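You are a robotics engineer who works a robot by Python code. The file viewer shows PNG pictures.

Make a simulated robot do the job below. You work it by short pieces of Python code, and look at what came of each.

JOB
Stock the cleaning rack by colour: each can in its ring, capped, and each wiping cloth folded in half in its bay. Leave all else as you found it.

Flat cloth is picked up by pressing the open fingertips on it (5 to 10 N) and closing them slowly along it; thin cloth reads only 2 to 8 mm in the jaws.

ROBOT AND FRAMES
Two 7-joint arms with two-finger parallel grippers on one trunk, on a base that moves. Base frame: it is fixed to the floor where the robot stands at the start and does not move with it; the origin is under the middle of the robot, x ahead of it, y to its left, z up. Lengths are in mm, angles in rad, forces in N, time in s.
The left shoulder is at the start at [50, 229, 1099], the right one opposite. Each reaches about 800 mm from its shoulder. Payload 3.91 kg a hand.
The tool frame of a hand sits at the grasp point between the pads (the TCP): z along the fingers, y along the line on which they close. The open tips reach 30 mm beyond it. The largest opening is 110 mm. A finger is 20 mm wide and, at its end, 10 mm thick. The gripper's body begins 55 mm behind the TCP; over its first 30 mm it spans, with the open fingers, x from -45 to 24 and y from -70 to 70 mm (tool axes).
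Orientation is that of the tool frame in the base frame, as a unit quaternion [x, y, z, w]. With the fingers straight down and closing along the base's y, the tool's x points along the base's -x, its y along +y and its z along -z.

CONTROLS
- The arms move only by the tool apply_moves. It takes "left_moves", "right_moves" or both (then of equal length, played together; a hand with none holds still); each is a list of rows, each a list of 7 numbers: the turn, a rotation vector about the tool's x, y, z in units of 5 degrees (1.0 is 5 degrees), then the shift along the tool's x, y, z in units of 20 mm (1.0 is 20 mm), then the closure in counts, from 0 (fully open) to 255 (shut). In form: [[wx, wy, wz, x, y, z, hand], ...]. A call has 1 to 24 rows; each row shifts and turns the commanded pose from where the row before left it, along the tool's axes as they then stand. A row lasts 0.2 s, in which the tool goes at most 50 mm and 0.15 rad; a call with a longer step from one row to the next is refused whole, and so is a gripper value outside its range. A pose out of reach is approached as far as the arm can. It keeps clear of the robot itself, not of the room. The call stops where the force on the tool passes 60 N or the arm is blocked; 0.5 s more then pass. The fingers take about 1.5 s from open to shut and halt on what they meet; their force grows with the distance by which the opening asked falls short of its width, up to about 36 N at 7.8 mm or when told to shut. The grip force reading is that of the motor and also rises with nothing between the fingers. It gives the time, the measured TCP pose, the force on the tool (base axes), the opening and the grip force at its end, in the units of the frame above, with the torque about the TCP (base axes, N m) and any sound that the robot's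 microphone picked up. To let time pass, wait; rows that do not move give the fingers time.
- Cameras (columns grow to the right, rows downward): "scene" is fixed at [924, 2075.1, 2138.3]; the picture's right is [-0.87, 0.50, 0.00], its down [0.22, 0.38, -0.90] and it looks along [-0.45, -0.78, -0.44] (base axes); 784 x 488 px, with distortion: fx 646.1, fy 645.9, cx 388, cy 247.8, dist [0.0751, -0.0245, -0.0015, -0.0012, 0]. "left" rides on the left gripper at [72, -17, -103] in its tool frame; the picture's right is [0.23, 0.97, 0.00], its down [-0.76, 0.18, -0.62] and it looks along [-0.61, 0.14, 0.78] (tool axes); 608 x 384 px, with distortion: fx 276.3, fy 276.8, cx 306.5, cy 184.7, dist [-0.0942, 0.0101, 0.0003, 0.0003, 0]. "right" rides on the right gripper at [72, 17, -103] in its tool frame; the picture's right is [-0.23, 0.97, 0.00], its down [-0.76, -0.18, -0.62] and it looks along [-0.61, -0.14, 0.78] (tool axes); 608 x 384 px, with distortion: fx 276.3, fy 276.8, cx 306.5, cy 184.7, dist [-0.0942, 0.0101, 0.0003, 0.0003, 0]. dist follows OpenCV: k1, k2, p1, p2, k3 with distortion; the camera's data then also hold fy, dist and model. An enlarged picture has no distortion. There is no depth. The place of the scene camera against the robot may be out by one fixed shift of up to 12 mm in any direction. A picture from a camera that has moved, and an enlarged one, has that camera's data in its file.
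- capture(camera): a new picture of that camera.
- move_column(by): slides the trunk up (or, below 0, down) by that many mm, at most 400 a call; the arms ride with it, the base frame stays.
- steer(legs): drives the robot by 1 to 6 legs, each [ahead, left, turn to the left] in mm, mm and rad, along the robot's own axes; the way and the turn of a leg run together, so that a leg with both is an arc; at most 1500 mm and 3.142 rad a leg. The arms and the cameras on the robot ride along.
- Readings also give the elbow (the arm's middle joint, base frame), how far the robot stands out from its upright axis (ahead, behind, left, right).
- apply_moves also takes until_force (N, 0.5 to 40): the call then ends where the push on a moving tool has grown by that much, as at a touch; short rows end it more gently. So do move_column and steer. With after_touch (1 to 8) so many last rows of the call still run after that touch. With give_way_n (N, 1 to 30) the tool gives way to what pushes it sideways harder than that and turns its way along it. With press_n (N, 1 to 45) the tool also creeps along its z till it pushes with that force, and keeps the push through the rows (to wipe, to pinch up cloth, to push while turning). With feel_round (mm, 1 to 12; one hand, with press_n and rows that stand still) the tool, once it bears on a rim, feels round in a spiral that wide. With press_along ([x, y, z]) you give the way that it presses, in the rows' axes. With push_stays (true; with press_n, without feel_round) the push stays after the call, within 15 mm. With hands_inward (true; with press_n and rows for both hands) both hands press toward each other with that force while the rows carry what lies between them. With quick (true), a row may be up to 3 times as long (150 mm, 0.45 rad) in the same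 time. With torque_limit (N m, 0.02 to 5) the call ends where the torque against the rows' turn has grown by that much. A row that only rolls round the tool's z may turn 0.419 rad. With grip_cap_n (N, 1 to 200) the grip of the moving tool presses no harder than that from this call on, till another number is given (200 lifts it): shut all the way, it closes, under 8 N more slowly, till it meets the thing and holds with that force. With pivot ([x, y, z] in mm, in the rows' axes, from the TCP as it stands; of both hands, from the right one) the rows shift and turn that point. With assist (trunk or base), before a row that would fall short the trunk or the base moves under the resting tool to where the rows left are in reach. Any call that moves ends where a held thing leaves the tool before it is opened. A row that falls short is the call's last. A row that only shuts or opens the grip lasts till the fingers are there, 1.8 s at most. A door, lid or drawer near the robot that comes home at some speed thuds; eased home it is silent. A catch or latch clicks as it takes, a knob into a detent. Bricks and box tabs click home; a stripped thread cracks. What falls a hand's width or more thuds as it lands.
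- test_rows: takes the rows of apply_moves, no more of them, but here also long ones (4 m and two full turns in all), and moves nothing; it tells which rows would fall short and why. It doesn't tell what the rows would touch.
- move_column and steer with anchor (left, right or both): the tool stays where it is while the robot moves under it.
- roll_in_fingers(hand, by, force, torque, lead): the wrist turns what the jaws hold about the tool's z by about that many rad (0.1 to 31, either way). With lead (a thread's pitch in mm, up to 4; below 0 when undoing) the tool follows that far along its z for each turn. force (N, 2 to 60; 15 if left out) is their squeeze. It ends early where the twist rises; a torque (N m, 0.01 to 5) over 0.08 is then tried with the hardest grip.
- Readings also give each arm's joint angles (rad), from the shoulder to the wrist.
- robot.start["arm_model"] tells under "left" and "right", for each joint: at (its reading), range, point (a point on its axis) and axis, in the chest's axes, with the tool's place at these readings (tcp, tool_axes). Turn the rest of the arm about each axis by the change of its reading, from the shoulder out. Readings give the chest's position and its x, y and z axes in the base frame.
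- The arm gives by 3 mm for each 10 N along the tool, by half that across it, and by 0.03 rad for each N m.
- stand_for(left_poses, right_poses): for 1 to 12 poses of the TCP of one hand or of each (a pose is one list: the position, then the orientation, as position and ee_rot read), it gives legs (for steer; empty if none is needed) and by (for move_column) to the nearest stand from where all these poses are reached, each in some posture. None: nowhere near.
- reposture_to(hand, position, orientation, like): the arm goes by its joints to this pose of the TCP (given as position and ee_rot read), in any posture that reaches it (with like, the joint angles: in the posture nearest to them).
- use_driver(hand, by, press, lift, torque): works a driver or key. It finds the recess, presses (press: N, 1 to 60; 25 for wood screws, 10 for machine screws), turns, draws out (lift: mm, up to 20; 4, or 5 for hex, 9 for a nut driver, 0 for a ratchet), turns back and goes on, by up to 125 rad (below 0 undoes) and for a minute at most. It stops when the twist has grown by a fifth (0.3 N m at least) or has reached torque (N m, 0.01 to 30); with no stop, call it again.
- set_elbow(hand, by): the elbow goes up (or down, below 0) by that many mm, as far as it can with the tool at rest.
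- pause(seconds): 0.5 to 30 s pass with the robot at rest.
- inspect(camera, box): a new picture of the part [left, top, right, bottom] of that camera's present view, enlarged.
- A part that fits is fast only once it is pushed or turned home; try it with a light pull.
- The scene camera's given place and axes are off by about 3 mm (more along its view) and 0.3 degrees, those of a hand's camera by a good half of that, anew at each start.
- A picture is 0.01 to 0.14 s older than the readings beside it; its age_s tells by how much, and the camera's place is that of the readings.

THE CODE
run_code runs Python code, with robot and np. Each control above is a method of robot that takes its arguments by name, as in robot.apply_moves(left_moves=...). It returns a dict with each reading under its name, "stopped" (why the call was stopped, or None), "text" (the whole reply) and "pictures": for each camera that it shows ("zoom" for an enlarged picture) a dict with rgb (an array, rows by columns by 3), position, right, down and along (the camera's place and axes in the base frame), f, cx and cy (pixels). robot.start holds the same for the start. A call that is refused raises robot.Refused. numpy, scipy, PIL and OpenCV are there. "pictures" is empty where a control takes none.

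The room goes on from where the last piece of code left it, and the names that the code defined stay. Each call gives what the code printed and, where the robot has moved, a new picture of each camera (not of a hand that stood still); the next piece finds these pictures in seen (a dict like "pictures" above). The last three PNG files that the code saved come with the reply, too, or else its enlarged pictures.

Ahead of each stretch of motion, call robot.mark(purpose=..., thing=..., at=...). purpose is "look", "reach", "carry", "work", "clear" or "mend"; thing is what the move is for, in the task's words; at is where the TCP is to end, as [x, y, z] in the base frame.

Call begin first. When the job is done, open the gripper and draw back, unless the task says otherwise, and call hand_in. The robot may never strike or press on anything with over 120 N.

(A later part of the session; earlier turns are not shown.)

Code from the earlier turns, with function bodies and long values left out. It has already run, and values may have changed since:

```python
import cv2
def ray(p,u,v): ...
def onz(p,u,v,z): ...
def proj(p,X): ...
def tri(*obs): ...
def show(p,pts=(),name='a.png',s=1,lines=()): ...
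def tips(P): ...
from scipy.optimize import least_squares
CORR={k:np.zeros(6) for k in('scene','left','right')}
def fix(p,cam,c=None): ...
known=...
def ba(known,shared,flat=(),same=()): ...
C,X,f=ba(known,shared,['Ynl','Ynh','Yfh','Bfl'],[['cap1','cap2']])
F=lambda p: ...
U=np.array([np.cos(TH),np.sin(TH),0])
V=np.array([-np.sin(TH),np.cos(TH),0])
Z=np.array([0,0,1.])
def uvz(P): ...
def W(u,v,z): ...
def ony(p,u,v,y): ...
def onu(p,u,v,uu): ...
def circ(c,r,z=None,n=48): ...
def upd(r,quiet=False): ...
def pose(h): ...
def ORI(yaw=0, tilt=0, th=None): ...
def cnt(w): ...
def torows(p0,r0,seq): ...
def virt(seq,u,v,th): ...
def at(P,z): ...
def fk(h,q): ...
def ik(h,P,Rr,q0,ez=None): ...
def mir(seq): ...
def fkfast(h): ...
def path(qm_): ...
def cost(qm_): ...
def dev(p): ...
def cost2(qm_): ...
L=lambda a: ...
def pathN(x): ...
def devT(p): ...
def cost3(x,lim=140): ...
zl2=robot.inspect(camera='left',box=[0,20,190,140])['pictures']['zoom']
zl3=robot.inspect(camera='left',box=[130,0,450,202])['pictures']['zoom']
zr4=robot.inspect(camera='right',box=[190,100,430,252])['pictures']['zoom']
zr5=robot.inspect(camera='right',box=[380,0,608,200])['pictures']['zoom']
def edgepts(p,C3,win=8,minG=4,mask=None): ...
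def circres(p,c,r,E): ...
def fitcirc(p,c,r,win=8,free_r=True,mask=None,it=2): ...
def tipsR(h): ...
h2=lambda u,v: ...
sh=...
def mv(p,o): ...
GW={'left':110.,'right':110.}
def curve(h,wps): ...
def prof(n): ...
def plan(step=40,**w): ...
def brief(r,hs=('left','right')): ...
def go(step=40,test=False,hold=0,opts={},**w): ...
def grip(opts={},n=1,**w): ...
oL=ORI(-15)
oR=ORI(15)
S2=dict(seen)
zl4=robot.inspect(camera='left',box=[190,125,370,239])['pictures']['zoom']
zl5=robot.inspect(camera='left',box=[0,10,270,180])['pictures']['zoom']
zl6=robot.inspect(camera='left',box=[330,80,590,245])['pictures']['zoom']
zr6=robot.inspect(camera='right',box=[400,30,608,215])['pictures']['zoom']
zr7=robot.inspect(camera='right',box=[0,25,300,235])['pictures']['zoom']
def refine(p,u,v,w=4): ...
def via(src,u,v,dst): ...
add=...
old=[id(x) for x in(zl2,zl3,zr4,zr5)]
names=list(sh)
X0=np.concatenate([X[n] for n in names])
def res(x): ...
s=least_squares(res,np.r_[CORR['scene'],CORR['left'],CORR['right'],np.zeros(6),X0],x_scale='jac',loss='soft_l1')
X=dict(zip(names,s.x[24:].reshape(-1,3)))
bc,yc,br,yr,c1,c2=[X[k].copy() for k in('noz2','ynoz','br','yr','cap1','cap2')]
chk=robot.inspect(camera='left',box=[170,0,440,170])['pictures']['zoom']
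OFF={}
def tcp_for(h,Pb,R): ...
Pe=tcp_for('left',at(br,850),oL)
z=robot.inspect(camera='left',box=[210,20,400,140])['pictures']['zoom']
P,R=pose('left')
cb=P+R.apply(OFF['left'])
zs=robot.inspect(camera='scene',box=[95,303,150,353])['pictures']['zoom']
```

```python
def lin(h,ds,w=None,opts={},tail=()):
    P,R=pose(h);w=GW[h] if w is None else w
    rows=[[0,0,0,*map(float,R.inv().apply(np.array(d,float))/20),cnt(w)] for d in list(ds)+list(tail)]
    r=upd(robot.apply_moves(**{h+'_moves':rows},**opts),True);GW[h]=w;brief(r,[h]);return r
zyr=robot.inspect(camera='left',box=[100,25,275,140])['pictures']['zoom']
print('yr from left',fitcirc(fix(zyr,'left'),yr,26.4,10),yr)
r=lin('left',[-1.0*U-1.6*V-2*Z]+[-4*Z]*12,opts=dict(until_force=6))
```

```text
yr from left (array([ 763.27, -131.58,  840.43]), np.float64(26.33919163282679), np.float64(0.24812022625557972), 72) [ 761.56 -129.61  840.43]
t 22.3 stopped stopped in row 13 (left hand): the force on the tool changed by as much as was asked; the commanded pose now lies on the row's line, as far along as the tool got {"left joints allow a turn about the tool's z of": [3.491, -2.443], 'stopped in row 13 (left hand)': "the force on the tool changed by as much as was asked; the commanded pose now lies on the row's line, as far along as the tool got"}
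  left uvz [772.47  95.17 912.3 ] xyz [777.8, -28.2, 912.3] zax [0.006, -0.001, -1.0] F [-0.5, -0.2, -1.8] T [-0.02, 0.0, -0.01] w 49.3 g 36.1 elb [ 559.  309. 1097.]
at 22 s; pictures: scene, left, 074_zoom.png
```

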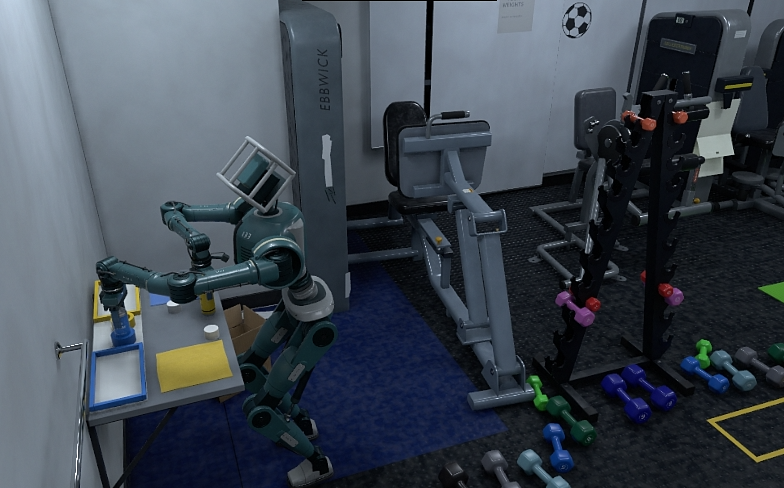

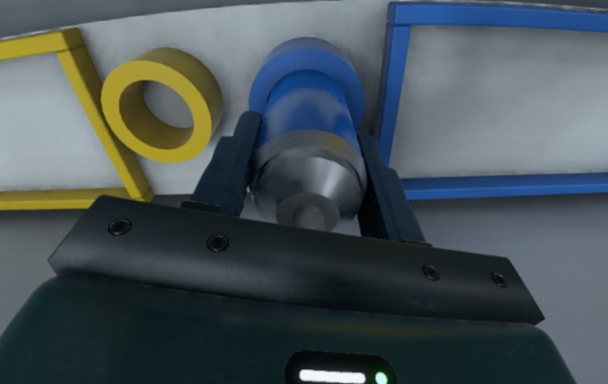

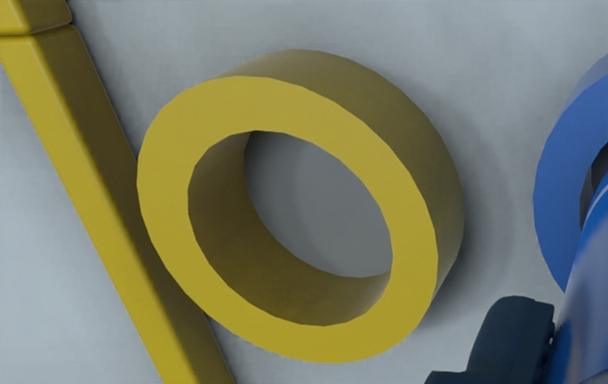

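```python
P,R=pose('left');bc2=P+R.apply(OFF['left']);print(bc2)
robot.mark(purpose='clear',thing='blue can',at=L(at(P,998)))
r=grip(left=74)
robot.mark(purpose='carry',thing='yellow can',at=L(tcp_for('right',at(yr,806),oR)))
Q,_=pose('right');yr=np.array([762.2,-130.5,840.4]);Qe=tcp_for('right',at(yr,850),oR)
r=go(left=[(at(P,960),oL,76),(at(P,998)+V*4-U*3,oL,76),(W(650,215,1000),oL,76),(W(505,178,935),oL,76),(at(c1,885),oL,76)],
     right=[(Q+Z*38-V*3,oR,30),(W(610,-55,972),oR,30),(Qe+Z*12-U*14-V*5,oR,30),(Qe,oR,30)],hold=2)
z=robot.inspect(camera='right',box=[210,20,400,140])['pictures']['zoom'];zi=z
P,R=pose('right');cb=P+R.apply(OFF['right'])
show(fix(z,'right'),name='a.png',s=2,lines=[circ(yr,26.4),circ(yr,38.4),circ(cb,24.7)])
zs=robot.inspect(camera='scene',box=[95,293,150,343])['pictures']['zoom']
show(F(zs),name='b.png',s=1.5,lines=[circ(yr,26.4),circ(yr,38.4),circ(cb,24.7)]);print(cb,yr)
zk=robot.inspect(camera='left',box=[210,40,400,160])['pictures']['zoom']
f1=fitcirc(fix(zk,'left'),c1,24.6,14);print(f1,c1)
show(fix(zk,'left'),name='c.png',s=1.5,lines=[circ(f1[0],f1[1]),circ(f1[0],24.7,800)])
```

```text
[777.36 -27.85 805.99]
t 23.1 stopped None {'left_mean force': [0.13, -0.24, -0.38], 'right_mean force': [0.23, -0.26, 0.05], "left joints allow a turn about the tool's z of": [3.491, -2.443]}
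  left uvz [772.55  95.28 912.3 ] xyz [777.9, -28.1, 912.3] zax [0.006, -0.001, -1.0] F [0.1, -0.5, 0.0] T [-0.02, -0.04, -0.01] w 74.2 g 0.2 elb [ 562.  309. 1094.]
t 27.1 stopped None {'left_mean force': [-0.24, -0.28, -0.2], 'right_mean force': [0.09, 0.05, -2.07], "left joints allow a turn about the tool's z of": [4.363, -1.571], "right joints allow a turn about the tool's z of": [2.443, -3.491]}
  left uvz [487.62 163.88 885.8 ] xyz [507.4, 84.7, 885.8] zax [-0.003, 0.005, -1.0] F [0.4, 0.0, 0.0] T [0.02, -0.01, 0.01] w 74.2 g 0.0 elb [ 495.  461. 1076.]
  right uvz [773.17  -7.82 954.5 ] xyz [762.2, -130.0, 954.5] zax [-0.0, 0.002, -1.0] F [0.2, 0.1, -2.7] T [0.01, 0.0, 0.01] w 49.4 g 36.2 elb [ 559. -219. 1121.]
[ 761.44 -129.86  849.  ] [ 762.2 -130.5  840.4]
(array([506.62,  85.2 , 832.85]), np.float64(24.845190304291684), np.float64(0.3214200839152155), 65) [505.38  83.69 832.85]
at 27 s; pictures: scene, right, left, a.png, b.png, c.png
```

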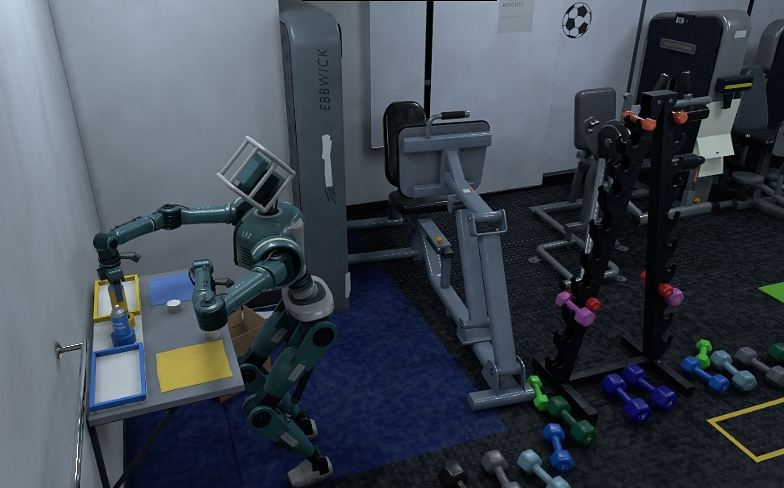

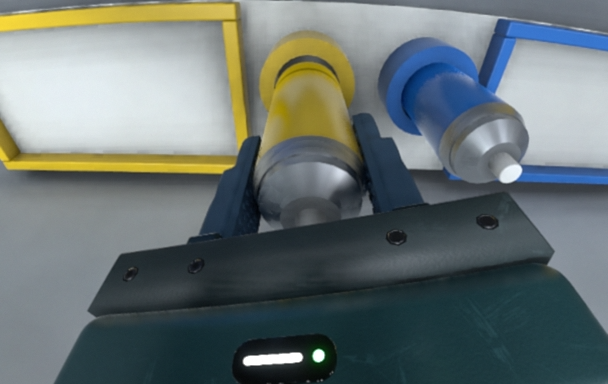

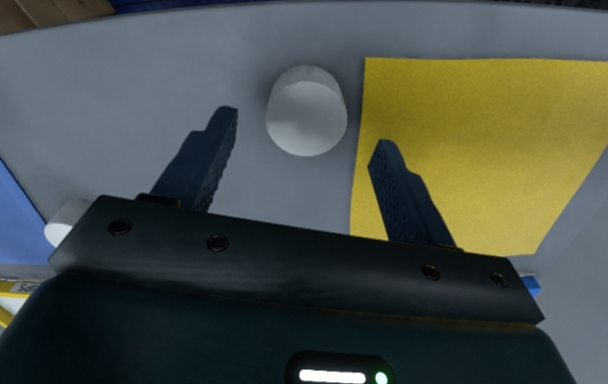

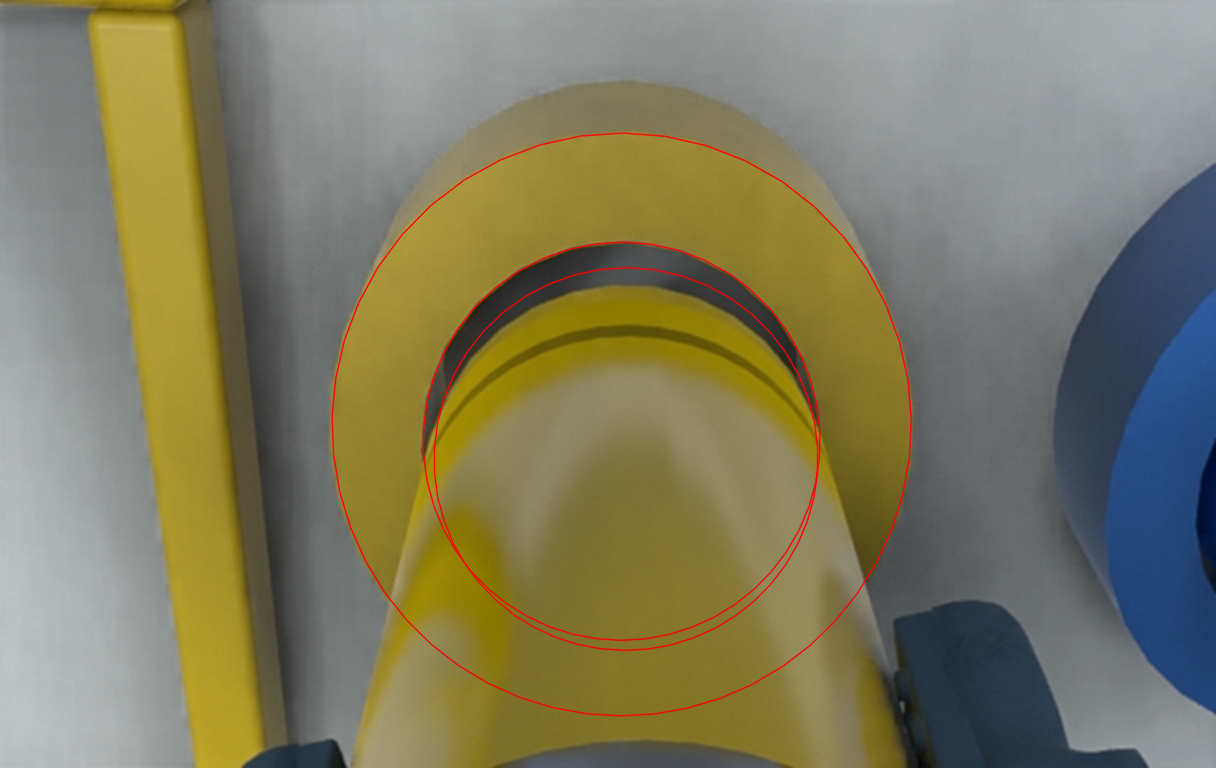

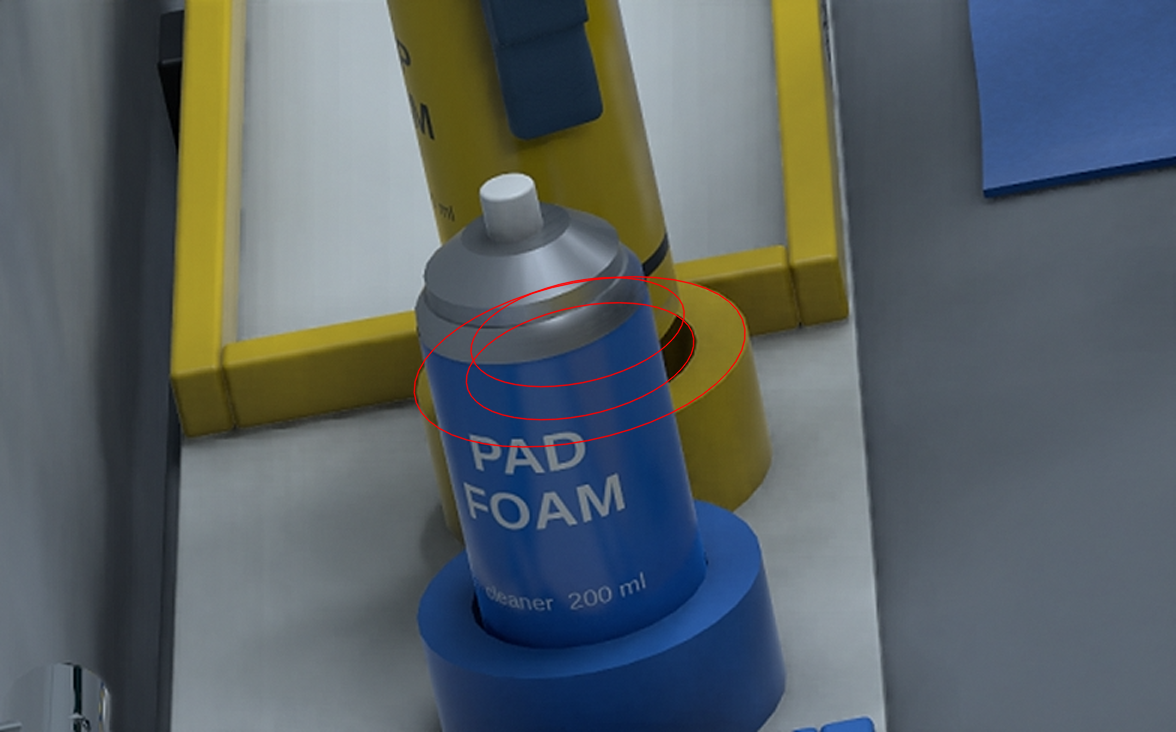

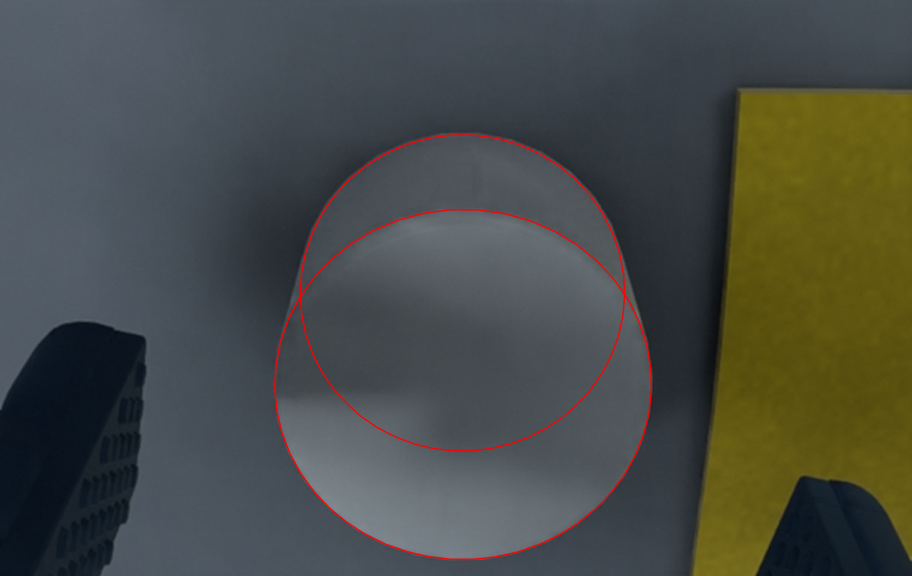

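```python
zbn=robot.inspect(camera='right',box=[370,30,608,200])['pictures']['zoom']
r=lin('right',[0.7*U-0.7*V-2*Z]+[-4*Z]*12,opts=dict(until_force=6))
P,R=pose('right');yc2=P+R.apply(OFF['right']);print(yc2)
```

```text
t 30.5 stopped stopped in row 13 (right hand): the force on the tool changed by as much as was asked; the commanded pose now lies on the row's line, as far along as the tool got {"right joints allow a turn about the tool's z of": [2.443, -3.491], 'stopped in row 13 (right hand)': "the force on the tool changed by as much as was asked; the commanded pose now lies on the row's line, as far along as the tool got"}
  right uvz [774.21  -9.27 911.5 ] xyz [763.0, -131.6, 911.5] zax [-0.0, 0.002, -1.0] F [-0.5, -0.5, 0.9] T [0.06, 0.0, 0.0] w 49.4 g 36.5 elb [ 558. -218. 1097.]
[ 762.24 -131.46  806.  ]
at 30 s; pictures: scene, right, 084_zoom.png
```

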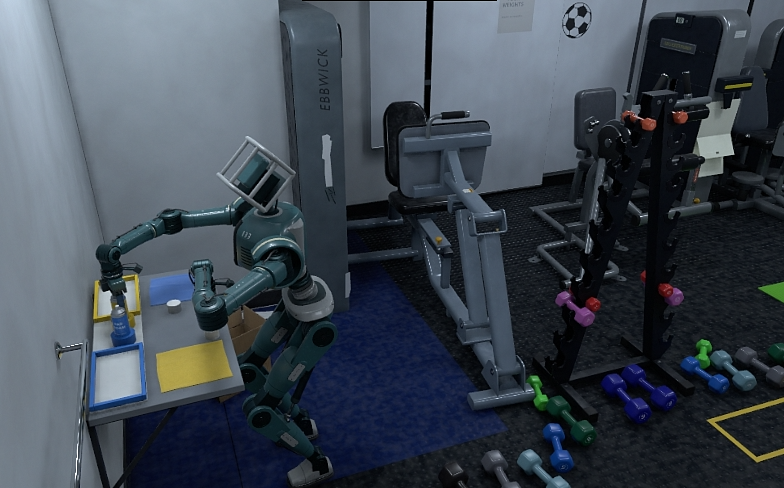

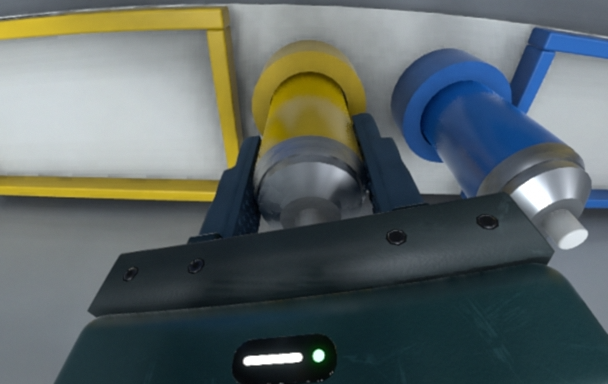

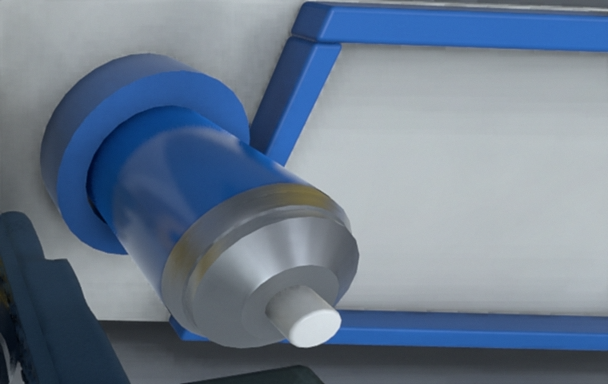

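```python
robot.mark(purpose='clear',thing='yellow can',at=L(at(P,998)))
r=grip(right=74)
c1=np.array([506.2,84.6,832.9])
robot.mark(purpose='reach',thing='caps',at=L(at(c2,837)))
r=go(right=[(at(P,960),oR,74),(at(P,997)-V*3-U*4,oR,74),(W(690,-35,995),oR,74),(W(610,-58,935),oR,74),(at(c2,880),oR,74)],
     left=[(at(c1,860),oL,74),(at(c1,837),oL,74)],hold=1)
zk=robot.inspect(camera='right',box=[210,40,400,160])['pictures']['zoom']
f2=fitcirc(fix(zk,'right'),c2,24.6,14);print(f2,c2)
show(fix(zk,'right'),name='a.png',s=1.5,lines=[circ(f2[0],f2[1]),circ(f2[0],24.7,800)])
zk1=robot.inspect(camera='left',box=[190,70,420,215])['pictures']['zoom']
f1=fitcirc(fix(zk1,'left'),c1,24.6,14);print(f1,c1)
show(fix(zk1,'left'),name='b.png',s=1.5,lines=[circ(f1[0],f1[1]),circ(f1[0],24.7,800)])
```

```text
t 31.2 stopped None {'left_mean force': [0.14, 0.59, 0.31], 'right_mean force': [-0.13, 0.01, 0.13], "right joints allow a turn about the tool's z of": [2.443, -3.491]}
  right uvz [774.21  -9.27 911.4 ] xyz [763.0, -131.6, 911.4] zax [-0.0, 0.004, -1.0] F [0.8, -0.4, -0.6] T [0.0, -0.01, 0.0] w 74.4 g 0.1 elb [ 558. -223. 1097.]
t 34.1 stopped None {"left joints allow a turn about the tool's z of": [4.363, -1.745], "right joints allow a turn about the tool's z of": [1.92, -4.014]}
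  right uvz [594.65 -61.12 879.6 ] xyz [577.5, -154.4, 879.6] zax [0.002, -0.008, -1.0] F [0.1, 0.0, 0.4] T [-0.03, 0.0, 0.05] w 74.4 g 0.2 elb [ 511. -349. 1075.]
  left uvz [486.7  163.94 837.9 ] xyz [506.5, 84.9, 837.9] zax [0.004, -0.003, -1.0] F [-0.1, -0.3, -1.1] T [-0.03, 0.0, 0.01] w 74.2 g 0.1 elb [ 493.  462. 1049.]
(array([ 577.97, -155.5 ,  832.76]), np.float64(24.882302968906597), np.float64(0.2470641676663548), 59) [ 578.09 -154.22  832.76]
(array([506.73,  83.95, 832.9 ]), np.float64(24.860360914770943), np.float64(0.3628571000519636), 64) [506.2  84.6 832.9]
at 34 s; pictures: scene, right, left, a.png, b.png
```

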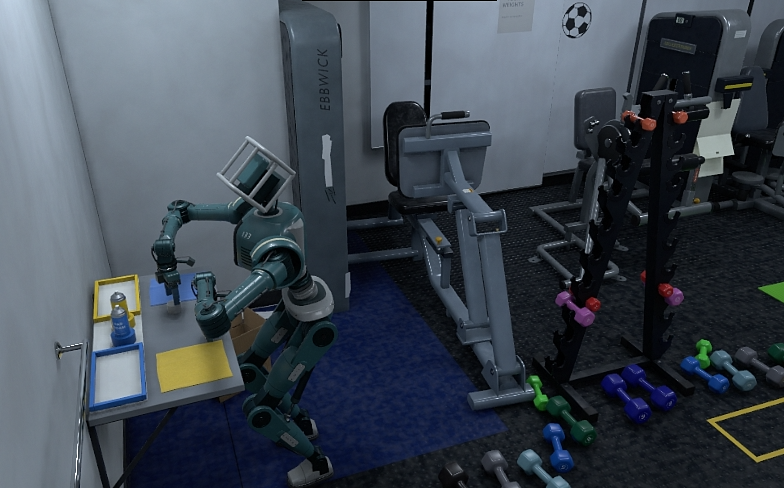

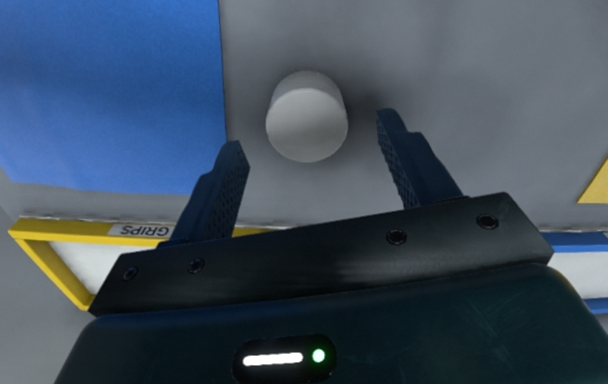

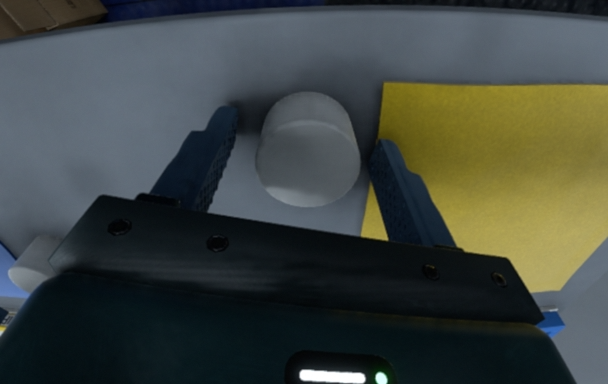

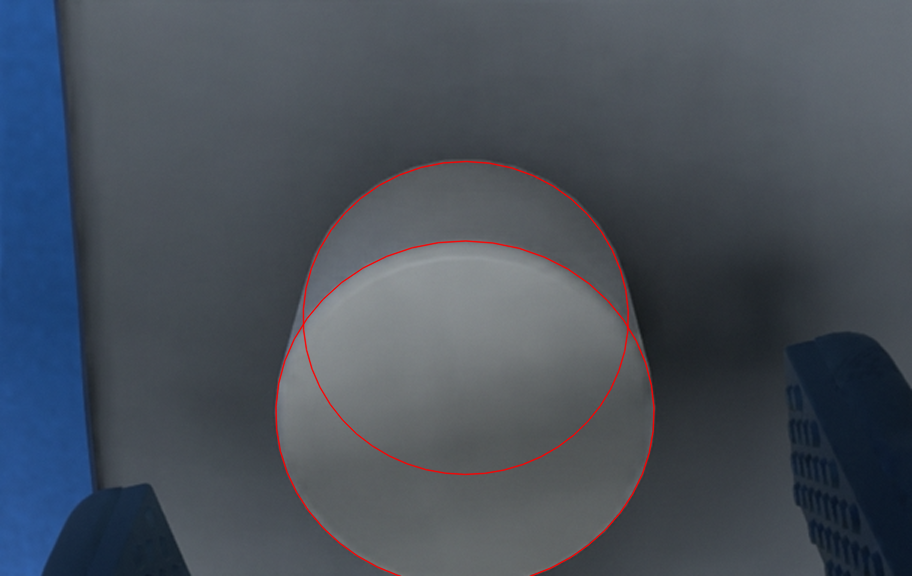

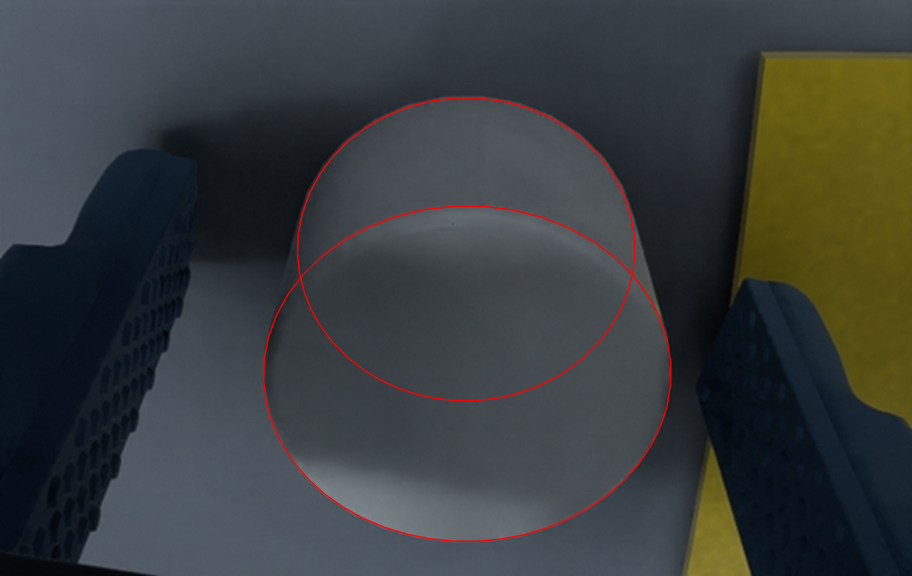

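```python
c1=f1[0];c2=np.array([578.0,-155.0,832.8])
r=go(step=25,right=[(at(c2,837.5),oR,74)])
r=grip(left=30,right=30)
for h,c in(('left',c1),('right',c2)):
    z=robot.inspect(camera=h,box=[190,70,420,215])['pictures']['zoom'];globals()['zcap_'+h]=z
    f=fitcirc(fix(z,h),c,24.8,10,free_r=False);P,R=pose(h);o=R.inv().apply(at(f[0],800)-P);print(h,f,o);OFF[h]=o
robot.mark(purpose='carry',thing='cap for the blue can',at=L(tcp_for('left',at(bc2,926),oL)))
P,R=pose('left');Pe=tcp_for('left',at(bc2,959),oL)
r=go(left=[(P+Z*40+U*6,oL,30),(W(620,135,985),oL,30),(Pe+Z*9-U*25+V*4,oL,30),(Pe,oL,30)],hold=2)
z=robot.inspect(camera='left',box=[200,20,410,153])['pictures']['zoom'];zi=z
P,R=pose('left');cb=P+R.apply(OFF['left']);print(cb,bc2)
LL=[circ(br,38.4),circ(bc2,24.7,923),circ(bc2,22,930),circ(cb,24.7)]
show(fix(z,'left'),name='a.png',s=2,lines=LL)
zs=robot.inspect(camera='scene',box=[97,285,140,330])['pictures']['zoom']
show(F(zs),name='b.png',s=1.5,lines=LL)
```

```text
t 34.9 stopped None {"right joints allow a turn about the tool's z of": [1.92, -4.014]}
  right uvz [595.22 -61.54 836.5 ] xyz [578.0, -154.9, 836.5] zax [0.002, 0.002, -1.0] F [0.7, -0.1, 0.2] T [0.01, -0.01, 0.0] w 74.4 g 0.0 elb [ 509. -349. 1061.]
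t 35.9 stopped None {'left_mean force': [0.06, 0.2, 0.21], 'right_mean force': [-0.19, 0.03, -0.01], "left joints allow a turn about the tool's z of": [4.363, -1.745], "right joints allow a turn about the tool's z of": [1.92, -4.014]}
  left uvz [486.17 164.06 838.2 ] xyz [506.0, 85.1, 838.2] zax [0.002, -0.002, -1.0] F [-0.9, -0.2, 0.3] T [-0.03, -0.01, 0.01] w 48.6 g 36.0 elb [ 491.  462. 1048.]
  right uvz [596.09 -62.51 837.7 ] xyz [578.7, -156.0, 837.7] zax [-0.002, 0.008, -1.0] F [-0.2, -0.4, 0.1] T [0.01, 0.01, -0.01] w 48.4 g 36.0 elb [ 509. -349. 1061.]
left (array([506.46,  83.58, 832.9 ]), np.float64(24.890780732448167), np.float64(0.4677577781227869), 63) [-0.95 -1.14 38.2 ]
right (array([ 579.14, -155.03,  832.8 ]), np.float64(24.963527646309043), np.float64(0.3323039013757956), 66) [-0.61  0.61 37.71]
t 39.0 stopped None {'left_mean force': [0.78, -0.32, -0.44], 'right_mean force': [-0.01, 0.3, 0.69], "left joints allow a turn about the tool's z of": [3.491, -2.443]}
  left uvz [770.3   94.82 996.5 ] xyz [775.6, -28.2, 996.5] zax [-0.002, 0.0, -1.0] F [0.3, 0.2, 0.3] T [-0.03, 0.01, -0.03] w 48.6 g 36.3 elb [ 559.  298. 1138.]
[775.92 -29.61 958.29] [777.36 -27.85 805.99]
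at 39 s; pictures: scene, right, left, a.png, b.png
```

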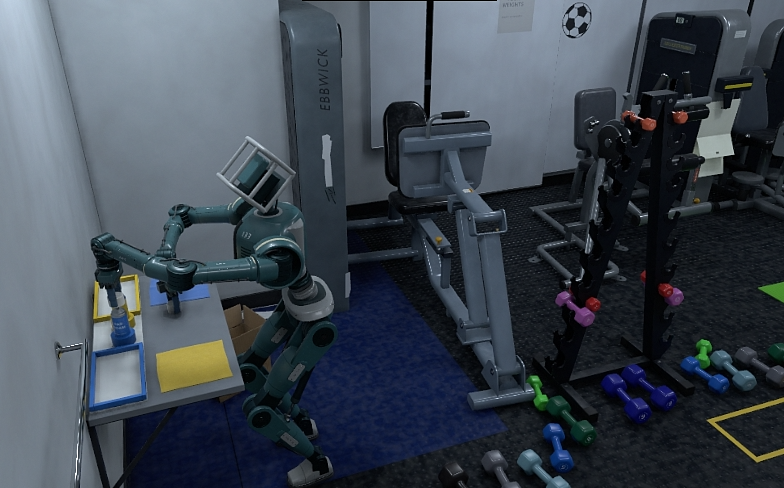

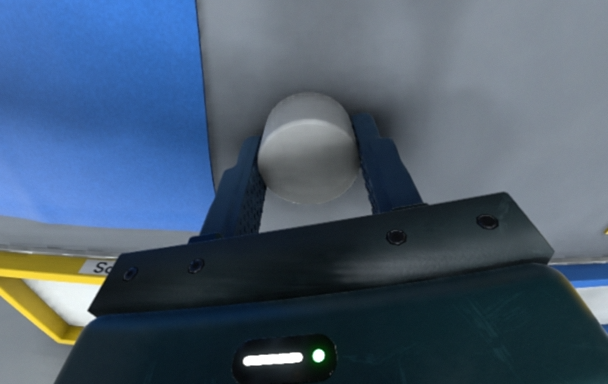

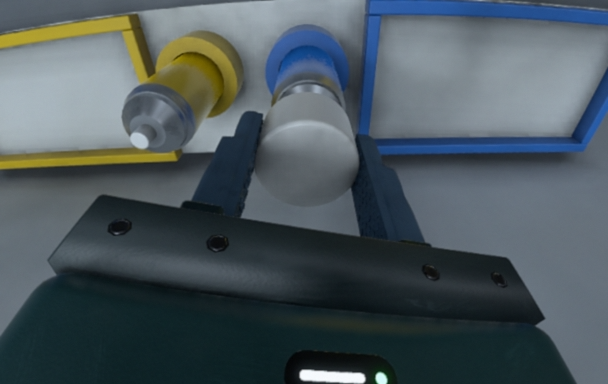

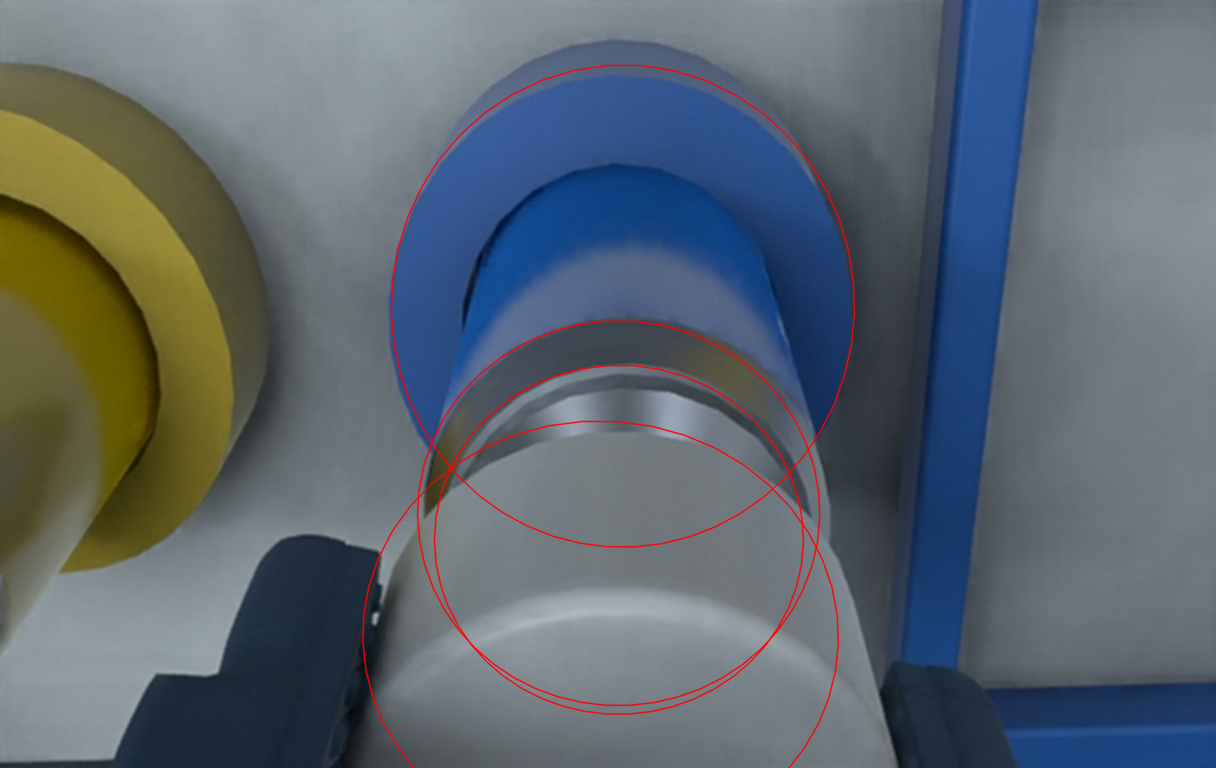

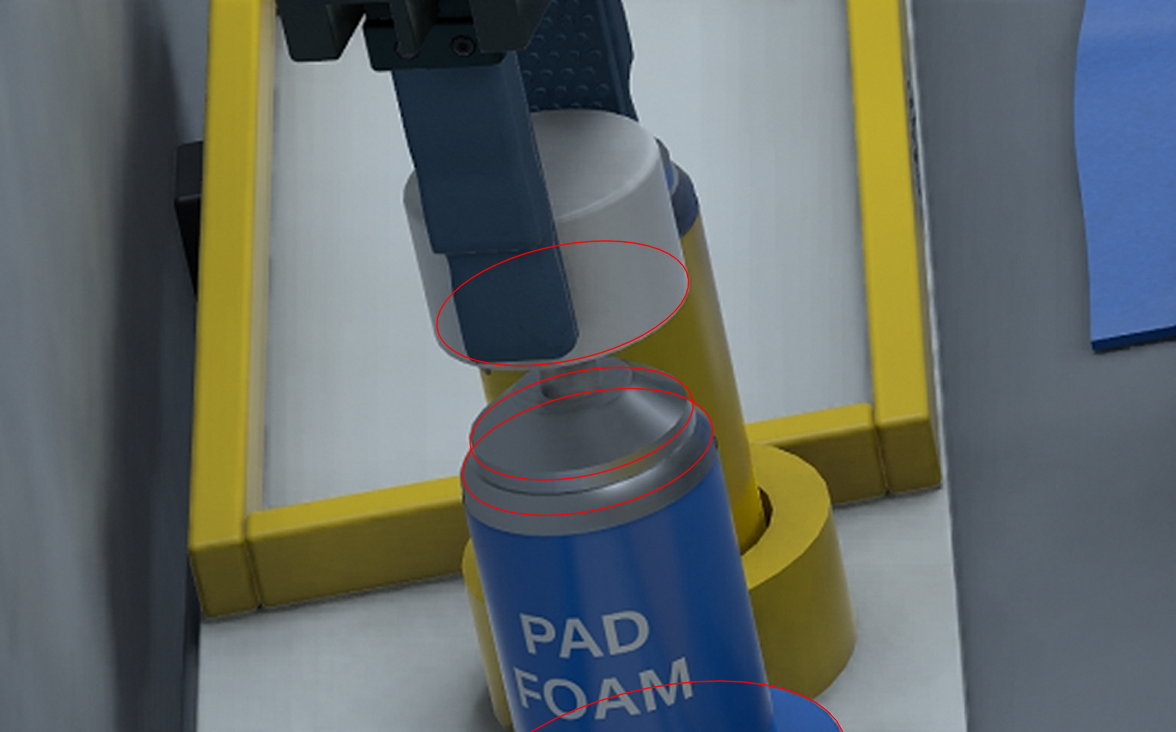

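```python
zyn=robot.inspect(camera='left',box=[70,25,280,158])['pictures']['zoom']
robot.mark(purpose='work',thing='cap on the blue can',at=L(tcp_for('left',at(bc2,926),oL)))
r=lin('left',[0.7*U+1.2*V-4*Z]+[-5*Z]*4+[-2*Z]*6,opts=dict(until_force=6))
zs=robot.inspect(camera='scene',box=[97,285,140,330])['pictures']['zoom']
```

```text
t 41.6 stopped stopped in row 11 (left hand): the force on the tool changed by as much as was asked; the commanded pose now lies on the row's line, as far along as the tool got {"left joints allow a turn about the tool's z of": [3.491, -2.443], 'stopped in row 11 (left hand)': "the force on the tool changed by as much as was asked; the commanded pose now lies on the row's line, as far along as the tool got"}
  left uvz [771.37  95.1  966.7 ] xyz [776.7, -28.1, 966.7] zax [-0.002, 0.0, -1.0] F [0.3, 0.4, 0.5] T [0.02, -0.05, 0.01] w 48.6 g 36.2 elb [ 561.  305. 1117.]
at 42 s; pictures: scene, left, 103_zoom.png, 105_zoom.png
```

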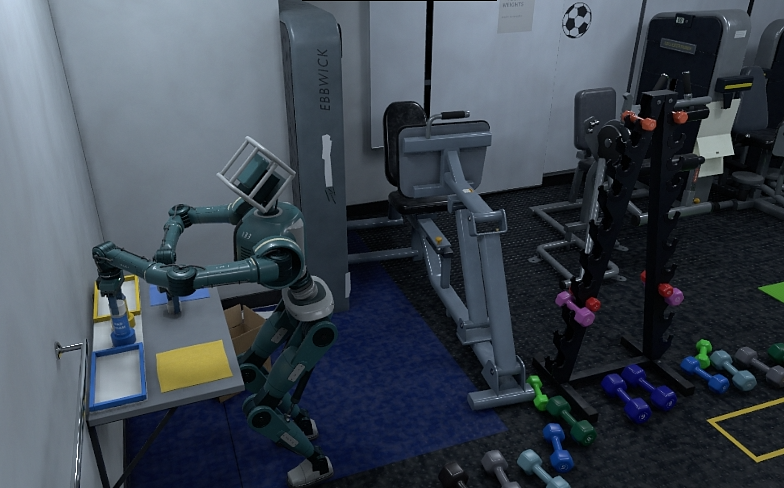

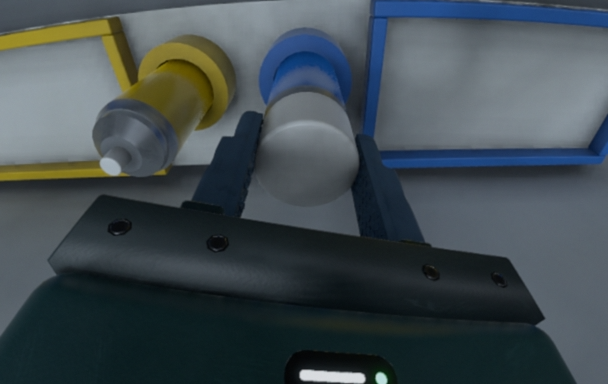

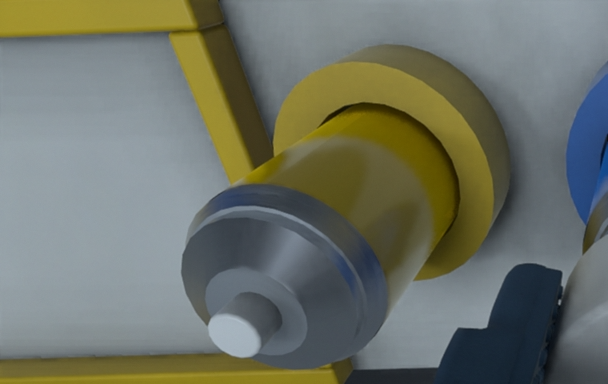

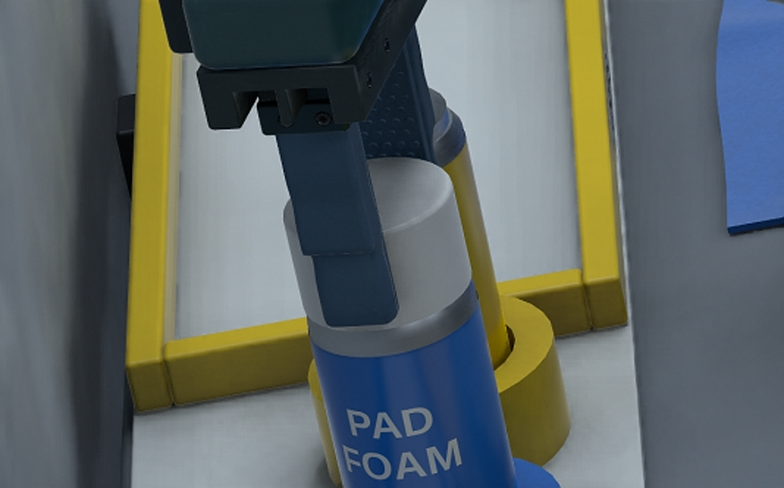

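```python
r=lin('left',[0*Z]*5,opts=dict(press_n=25));print(r['text'])
zs=robot.inspect(camera='scene',box=[97,285,140,330])['pictures']['zoom'];zsp=zs
```

```text
t 42.8 stopped None {'left_mean force': [0.05, 0.72, 16.78], 'right_mean force': [-0.13, -0.38, -0.15], "left joints allow a turn about the tool's z of": [3.491, -2.443], 'heard': 'snap'}
  left uvz [771.73  94.75 965.2 ] xyz [777.0, -28.5, 965.2] zax [0.003, -0.003, -1.0] F [0.0, 0.3, 25.7] T [0.1, 0.1, 0.01] w 48.6 g 35.7 elb [ 563.  308. 1119.]
t: 42.8
left_position: [777.0, -28.5, 965.2]
left_ee_rot: [0.208, 0.978, -0.001, 0.002]
left_contact_force: [0.0, 0.3, 25.7]
left_mean force: [0.05, 0.72, 16.78]
left_torque: [0.1, 0.1, 0.01]
left_gripper_width: 48.6
left_grasp_force: 35.7
left_joint angles: [1.63, 0.175, -1.478, 1.016, 1.566, -1.684, 0.585]
left_elbow: [605.0, 215.0, 1119.1]
right_position: [577.5, -156.5, 837.5]
right_ee_rot: [-0.055, 0.998, 0.003, 0.0]
right_contact_force: [-0.2, -0.6, 0.6]
right_mean force: [-0.13, -0.38, -0.15]
right_torque: [0.0, 0.02, 0.03]
right_gripper_width: 48.4
right_grasp_force: 35.2
right_joint angles: [1.415, 0.618, -1.63, 1.953, 1.403, -1.477, 1.077]
right_elbow: [450.7, -429.4, 1056.5]
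left joints allow a turn about the tool's z of: [3.491, -2.443]
trunk travel left (down, up): [-319.0, 184.0]
robot x, y, heading: [207.7, 9.4, -0.156]
stands out: [618.0, 295.0, 329.0, 451.0]
chest position: [203.2, 10.8, 1100.2]
chest axes: [[0.987, -0.1605, 0.0024], [0.1605, 0.987, 0.0002], [-0.0024, 0.0002, 1.0]]
heard: snap
at 43 s; pictures: scene, 108_zoom.png
```

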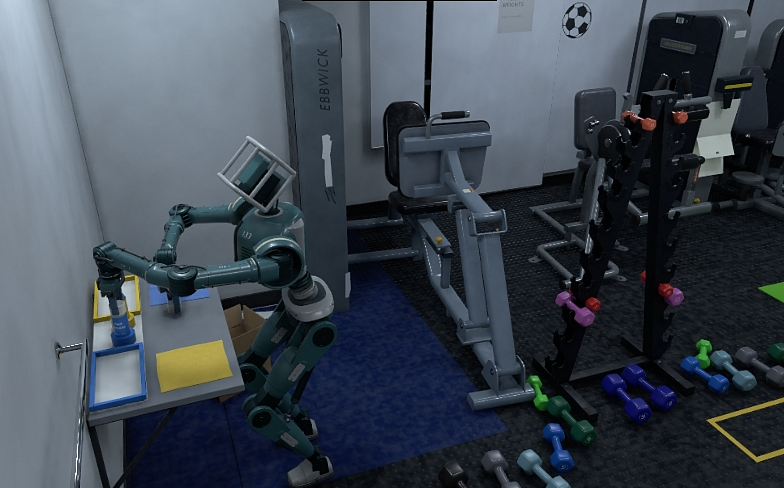

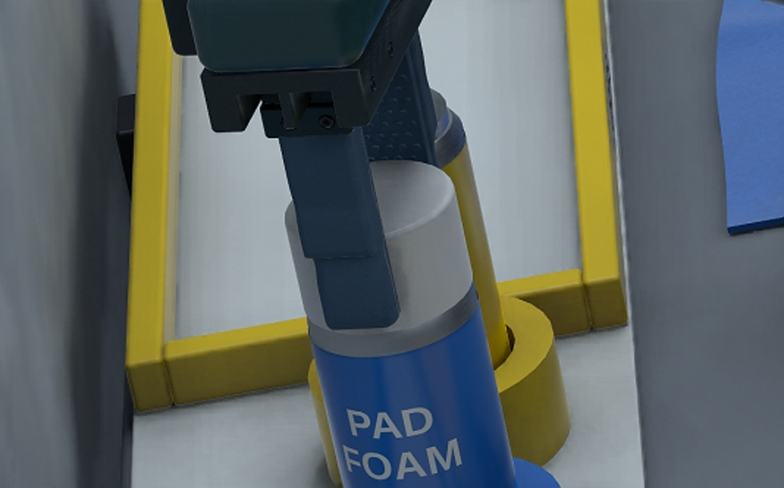

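```python
r=lin('left',[3*Z,3*Z,0*Z,0*Z,0*Z])
zs=robot.inspect(camera='scene',box=[97,285,140,330])['pictures']['zoom']
```

```text
t 43.9 stopped None {'left_mean force': [1.46, -0.66, 15.94], 'right_mean force': [-0.14, 0.05, 0.23], "left joints allow a turn about the tool's z of": [3.491, -2.443]}
  left uvz [771.61  94.83 965.2 ] xyz [776.9, -28.4, 965.2] zax [0.003, -0.005, -1.0] F [0.9, -0.1, 15.9] T [0.01, -0.05, 0.0] w 48.6 g 35.2 elb [ 560.  306. 1119.]
at 44 s; pictures: scene, 111_zoom.png
```

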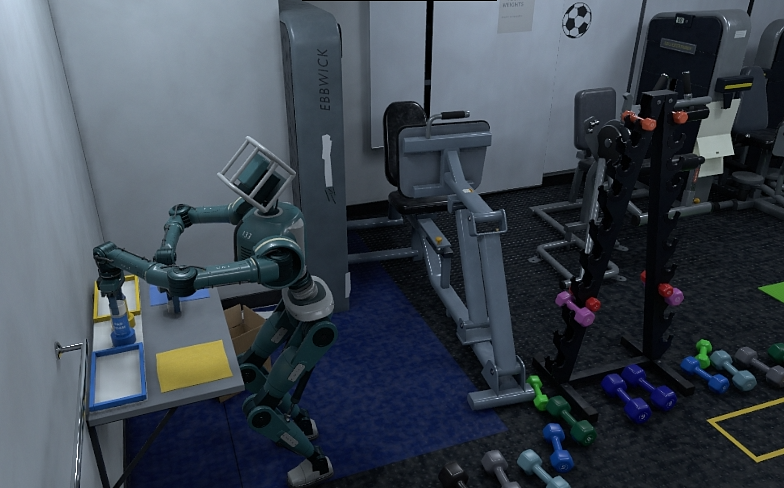

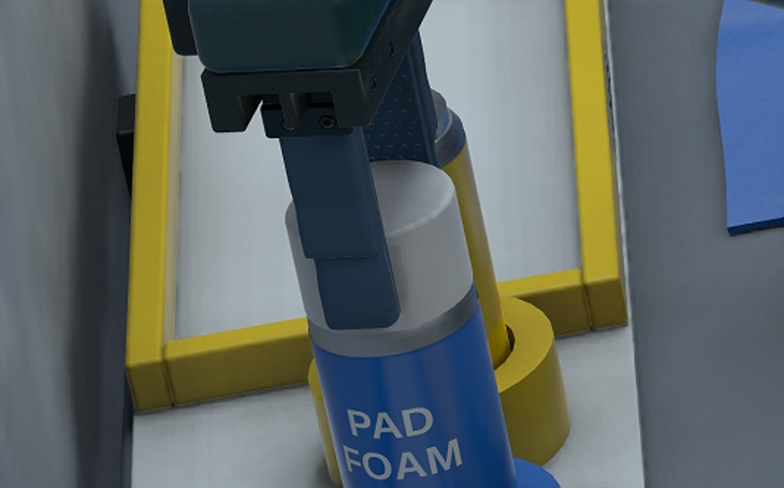

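```python
r=lin('left',[6*Z,5*Z,3*Z,0*Z,0*Z,0*Z])
zs=robot.inspect(camera='scene',box=[97,285,140,330])['pictures']['zoom']
```

```text
t 45.2 stopped None {'left_mean force': [1.68, -1.41, -2.71], 'right_mean force': [-0.25, -0.11, -0.12], "left joints allow a turn about the tool's z of": [3.491, -2.443]}
  left uvz [770.81  95.41 970.2 ] xyz [776.2, -27.7, 970.2] zax [0.001, -0.004, -1.0] F [1.1, -1.7, -2.6] T [-0.13, -0.18, -0.01] w 48.6 g 35.8 elb [ 565.  308. 1121.]
at 45 s; pictures: scene, left, 114_zoom.png
```

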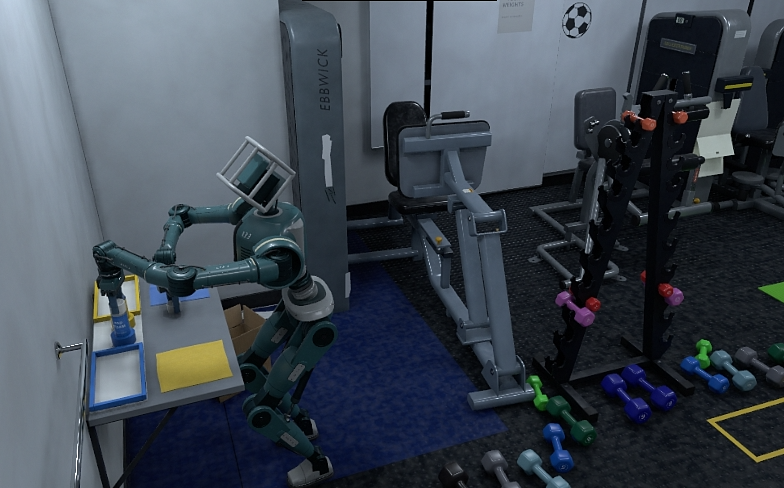

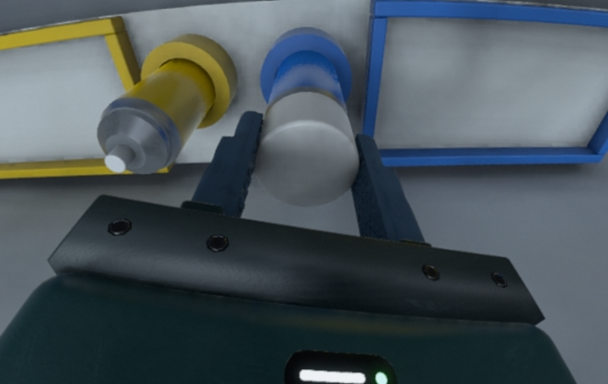

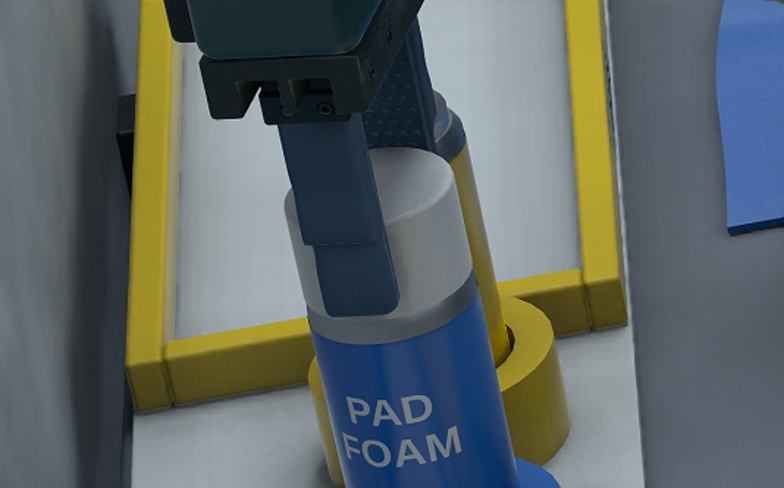

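```python
r=lin('left',[-3*Z+.8*U-.6*V,-2.6*Z])
P,R=pose('left')
robot.mark(purpose='clear',thing='blue can',at=L(at(P,1005)))
r=grip(left=72)
yn=fitcirc(fix(zyn,'left'),at(yc2,952.5),6,10);print('yellow nozzle',yn,yc2)
robot.mark(purpose='carry',thing='cap for the yellow can',at=L(tcp_for('right',at(yc2,927),oR)))
Q,_=pose('right');OFF['right'][1]=0.2;Qe=tcp_for('right',at(yc2,959),oR)
r=go(left=[(at(P,985),oL,72),(at(P,1005)+V*5-U*3,oL,72),(W(680,215,1000),ORI(-45),65),(W(565,255,925),ORI(-90),50)],
     right=[(Q+Z*40-V*3,oR,30),(W(650,-62,975),oR,30),(Qe+Z*9-U*25-V*10,oR,30),(Qe,oR,30)],hold=2)
z=robot.inspect(camera='right',box=[200,20,410,153])['pictures']['zoom'];zi=z
P,R=pose('right');cb=P+R.apply(OFF['right']);print(cb,yc2,uvz(cb-yc2))
LL=[circ(yr,38.4),circ(yc2,24.7,919),circ(yc2,22,930),circ(cb,24.7)]
show(fix(z,'right'),name='a.png',s=2,lines=LL)
zs=robot.inspect(camera='scene',box=[97,275,140,320])['pictures']['zoom']
show(F(zs),name='b.png',s=1.5,lines=LL)
```

```text
t 45.9 stopped None {"left joints allow a turn about the tool's z of": [3.491, -2.443]}
  left uvz [772.78  97.04 965.7 ] xyz [778.4, -26.4, 965.7] zax [-0.002, -0.002, -1.0] F [1.5, -0.2, -0.8] T [0.0, -0.05, 0.03] w 48.6 g 36.0 elb [ 563.  308. 1118.]
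t 46.7 stopped None {'left_mean force': [0.22, 0.04, -0.15], 'right_mean force': [0.0, 0.08, 0.1], "left joints allow a turn about the tool's z of": [3.491, -2.443]}
  left uvz [772.7   96.93 965.7 ] xyz [778.3, -26.5, 965.7] zax [-0.004, 0.001, -1.0] F [0.4, -0.1, 0.9] T [0.06, 0.0, 0.02] w 71.7 g 0.1 elb [ 559.  305. 1118.]
yellow nozzle (array([ 763.52, -131.25,  952.5 ]), np.float64(5.8496935313695735), np.float64(0.17306601199963081), 72) [ 762.24 -131.46  806.  ]
t 50.1 stopped None {'left_mean force': [0.37, 0.51, -0.24], 'right_mean force': [0.09, -0.23, -0.46], "left joints allow a turn about the tool's z of": [2.618, -3.316], "right joints allow a turn about the tool's z of": [2.443, -3.491]}
  left uvz [564.97 254.46 926.5 ] xyz [598.1, 161.9, 926.5] zax [0.004, 0.001, -1.0] F [0.6, 0.0, 1.0] T [0.01, -0.02, -0.01] w 50.9 g 0.0 elb [ 433.  522. 1086.]
  right uvz [773.2  -11.15 995.3 ] xyz [761.7, -133.3, 995.3] zax [0.0, -0.002, -1.0] F [-0.1, 0.4, -0.3] T [0.0, 0.0, 0.01] w 48.4 g 36.4 elb [ 556. -217. 1140.]
[ 762.29 -133.12  957.59] [ 762.24 -131.46  806.  ] [  0.31  -1.62 151.59]
at 50 s; pictures: scene, right, left, a.png, b.png
```

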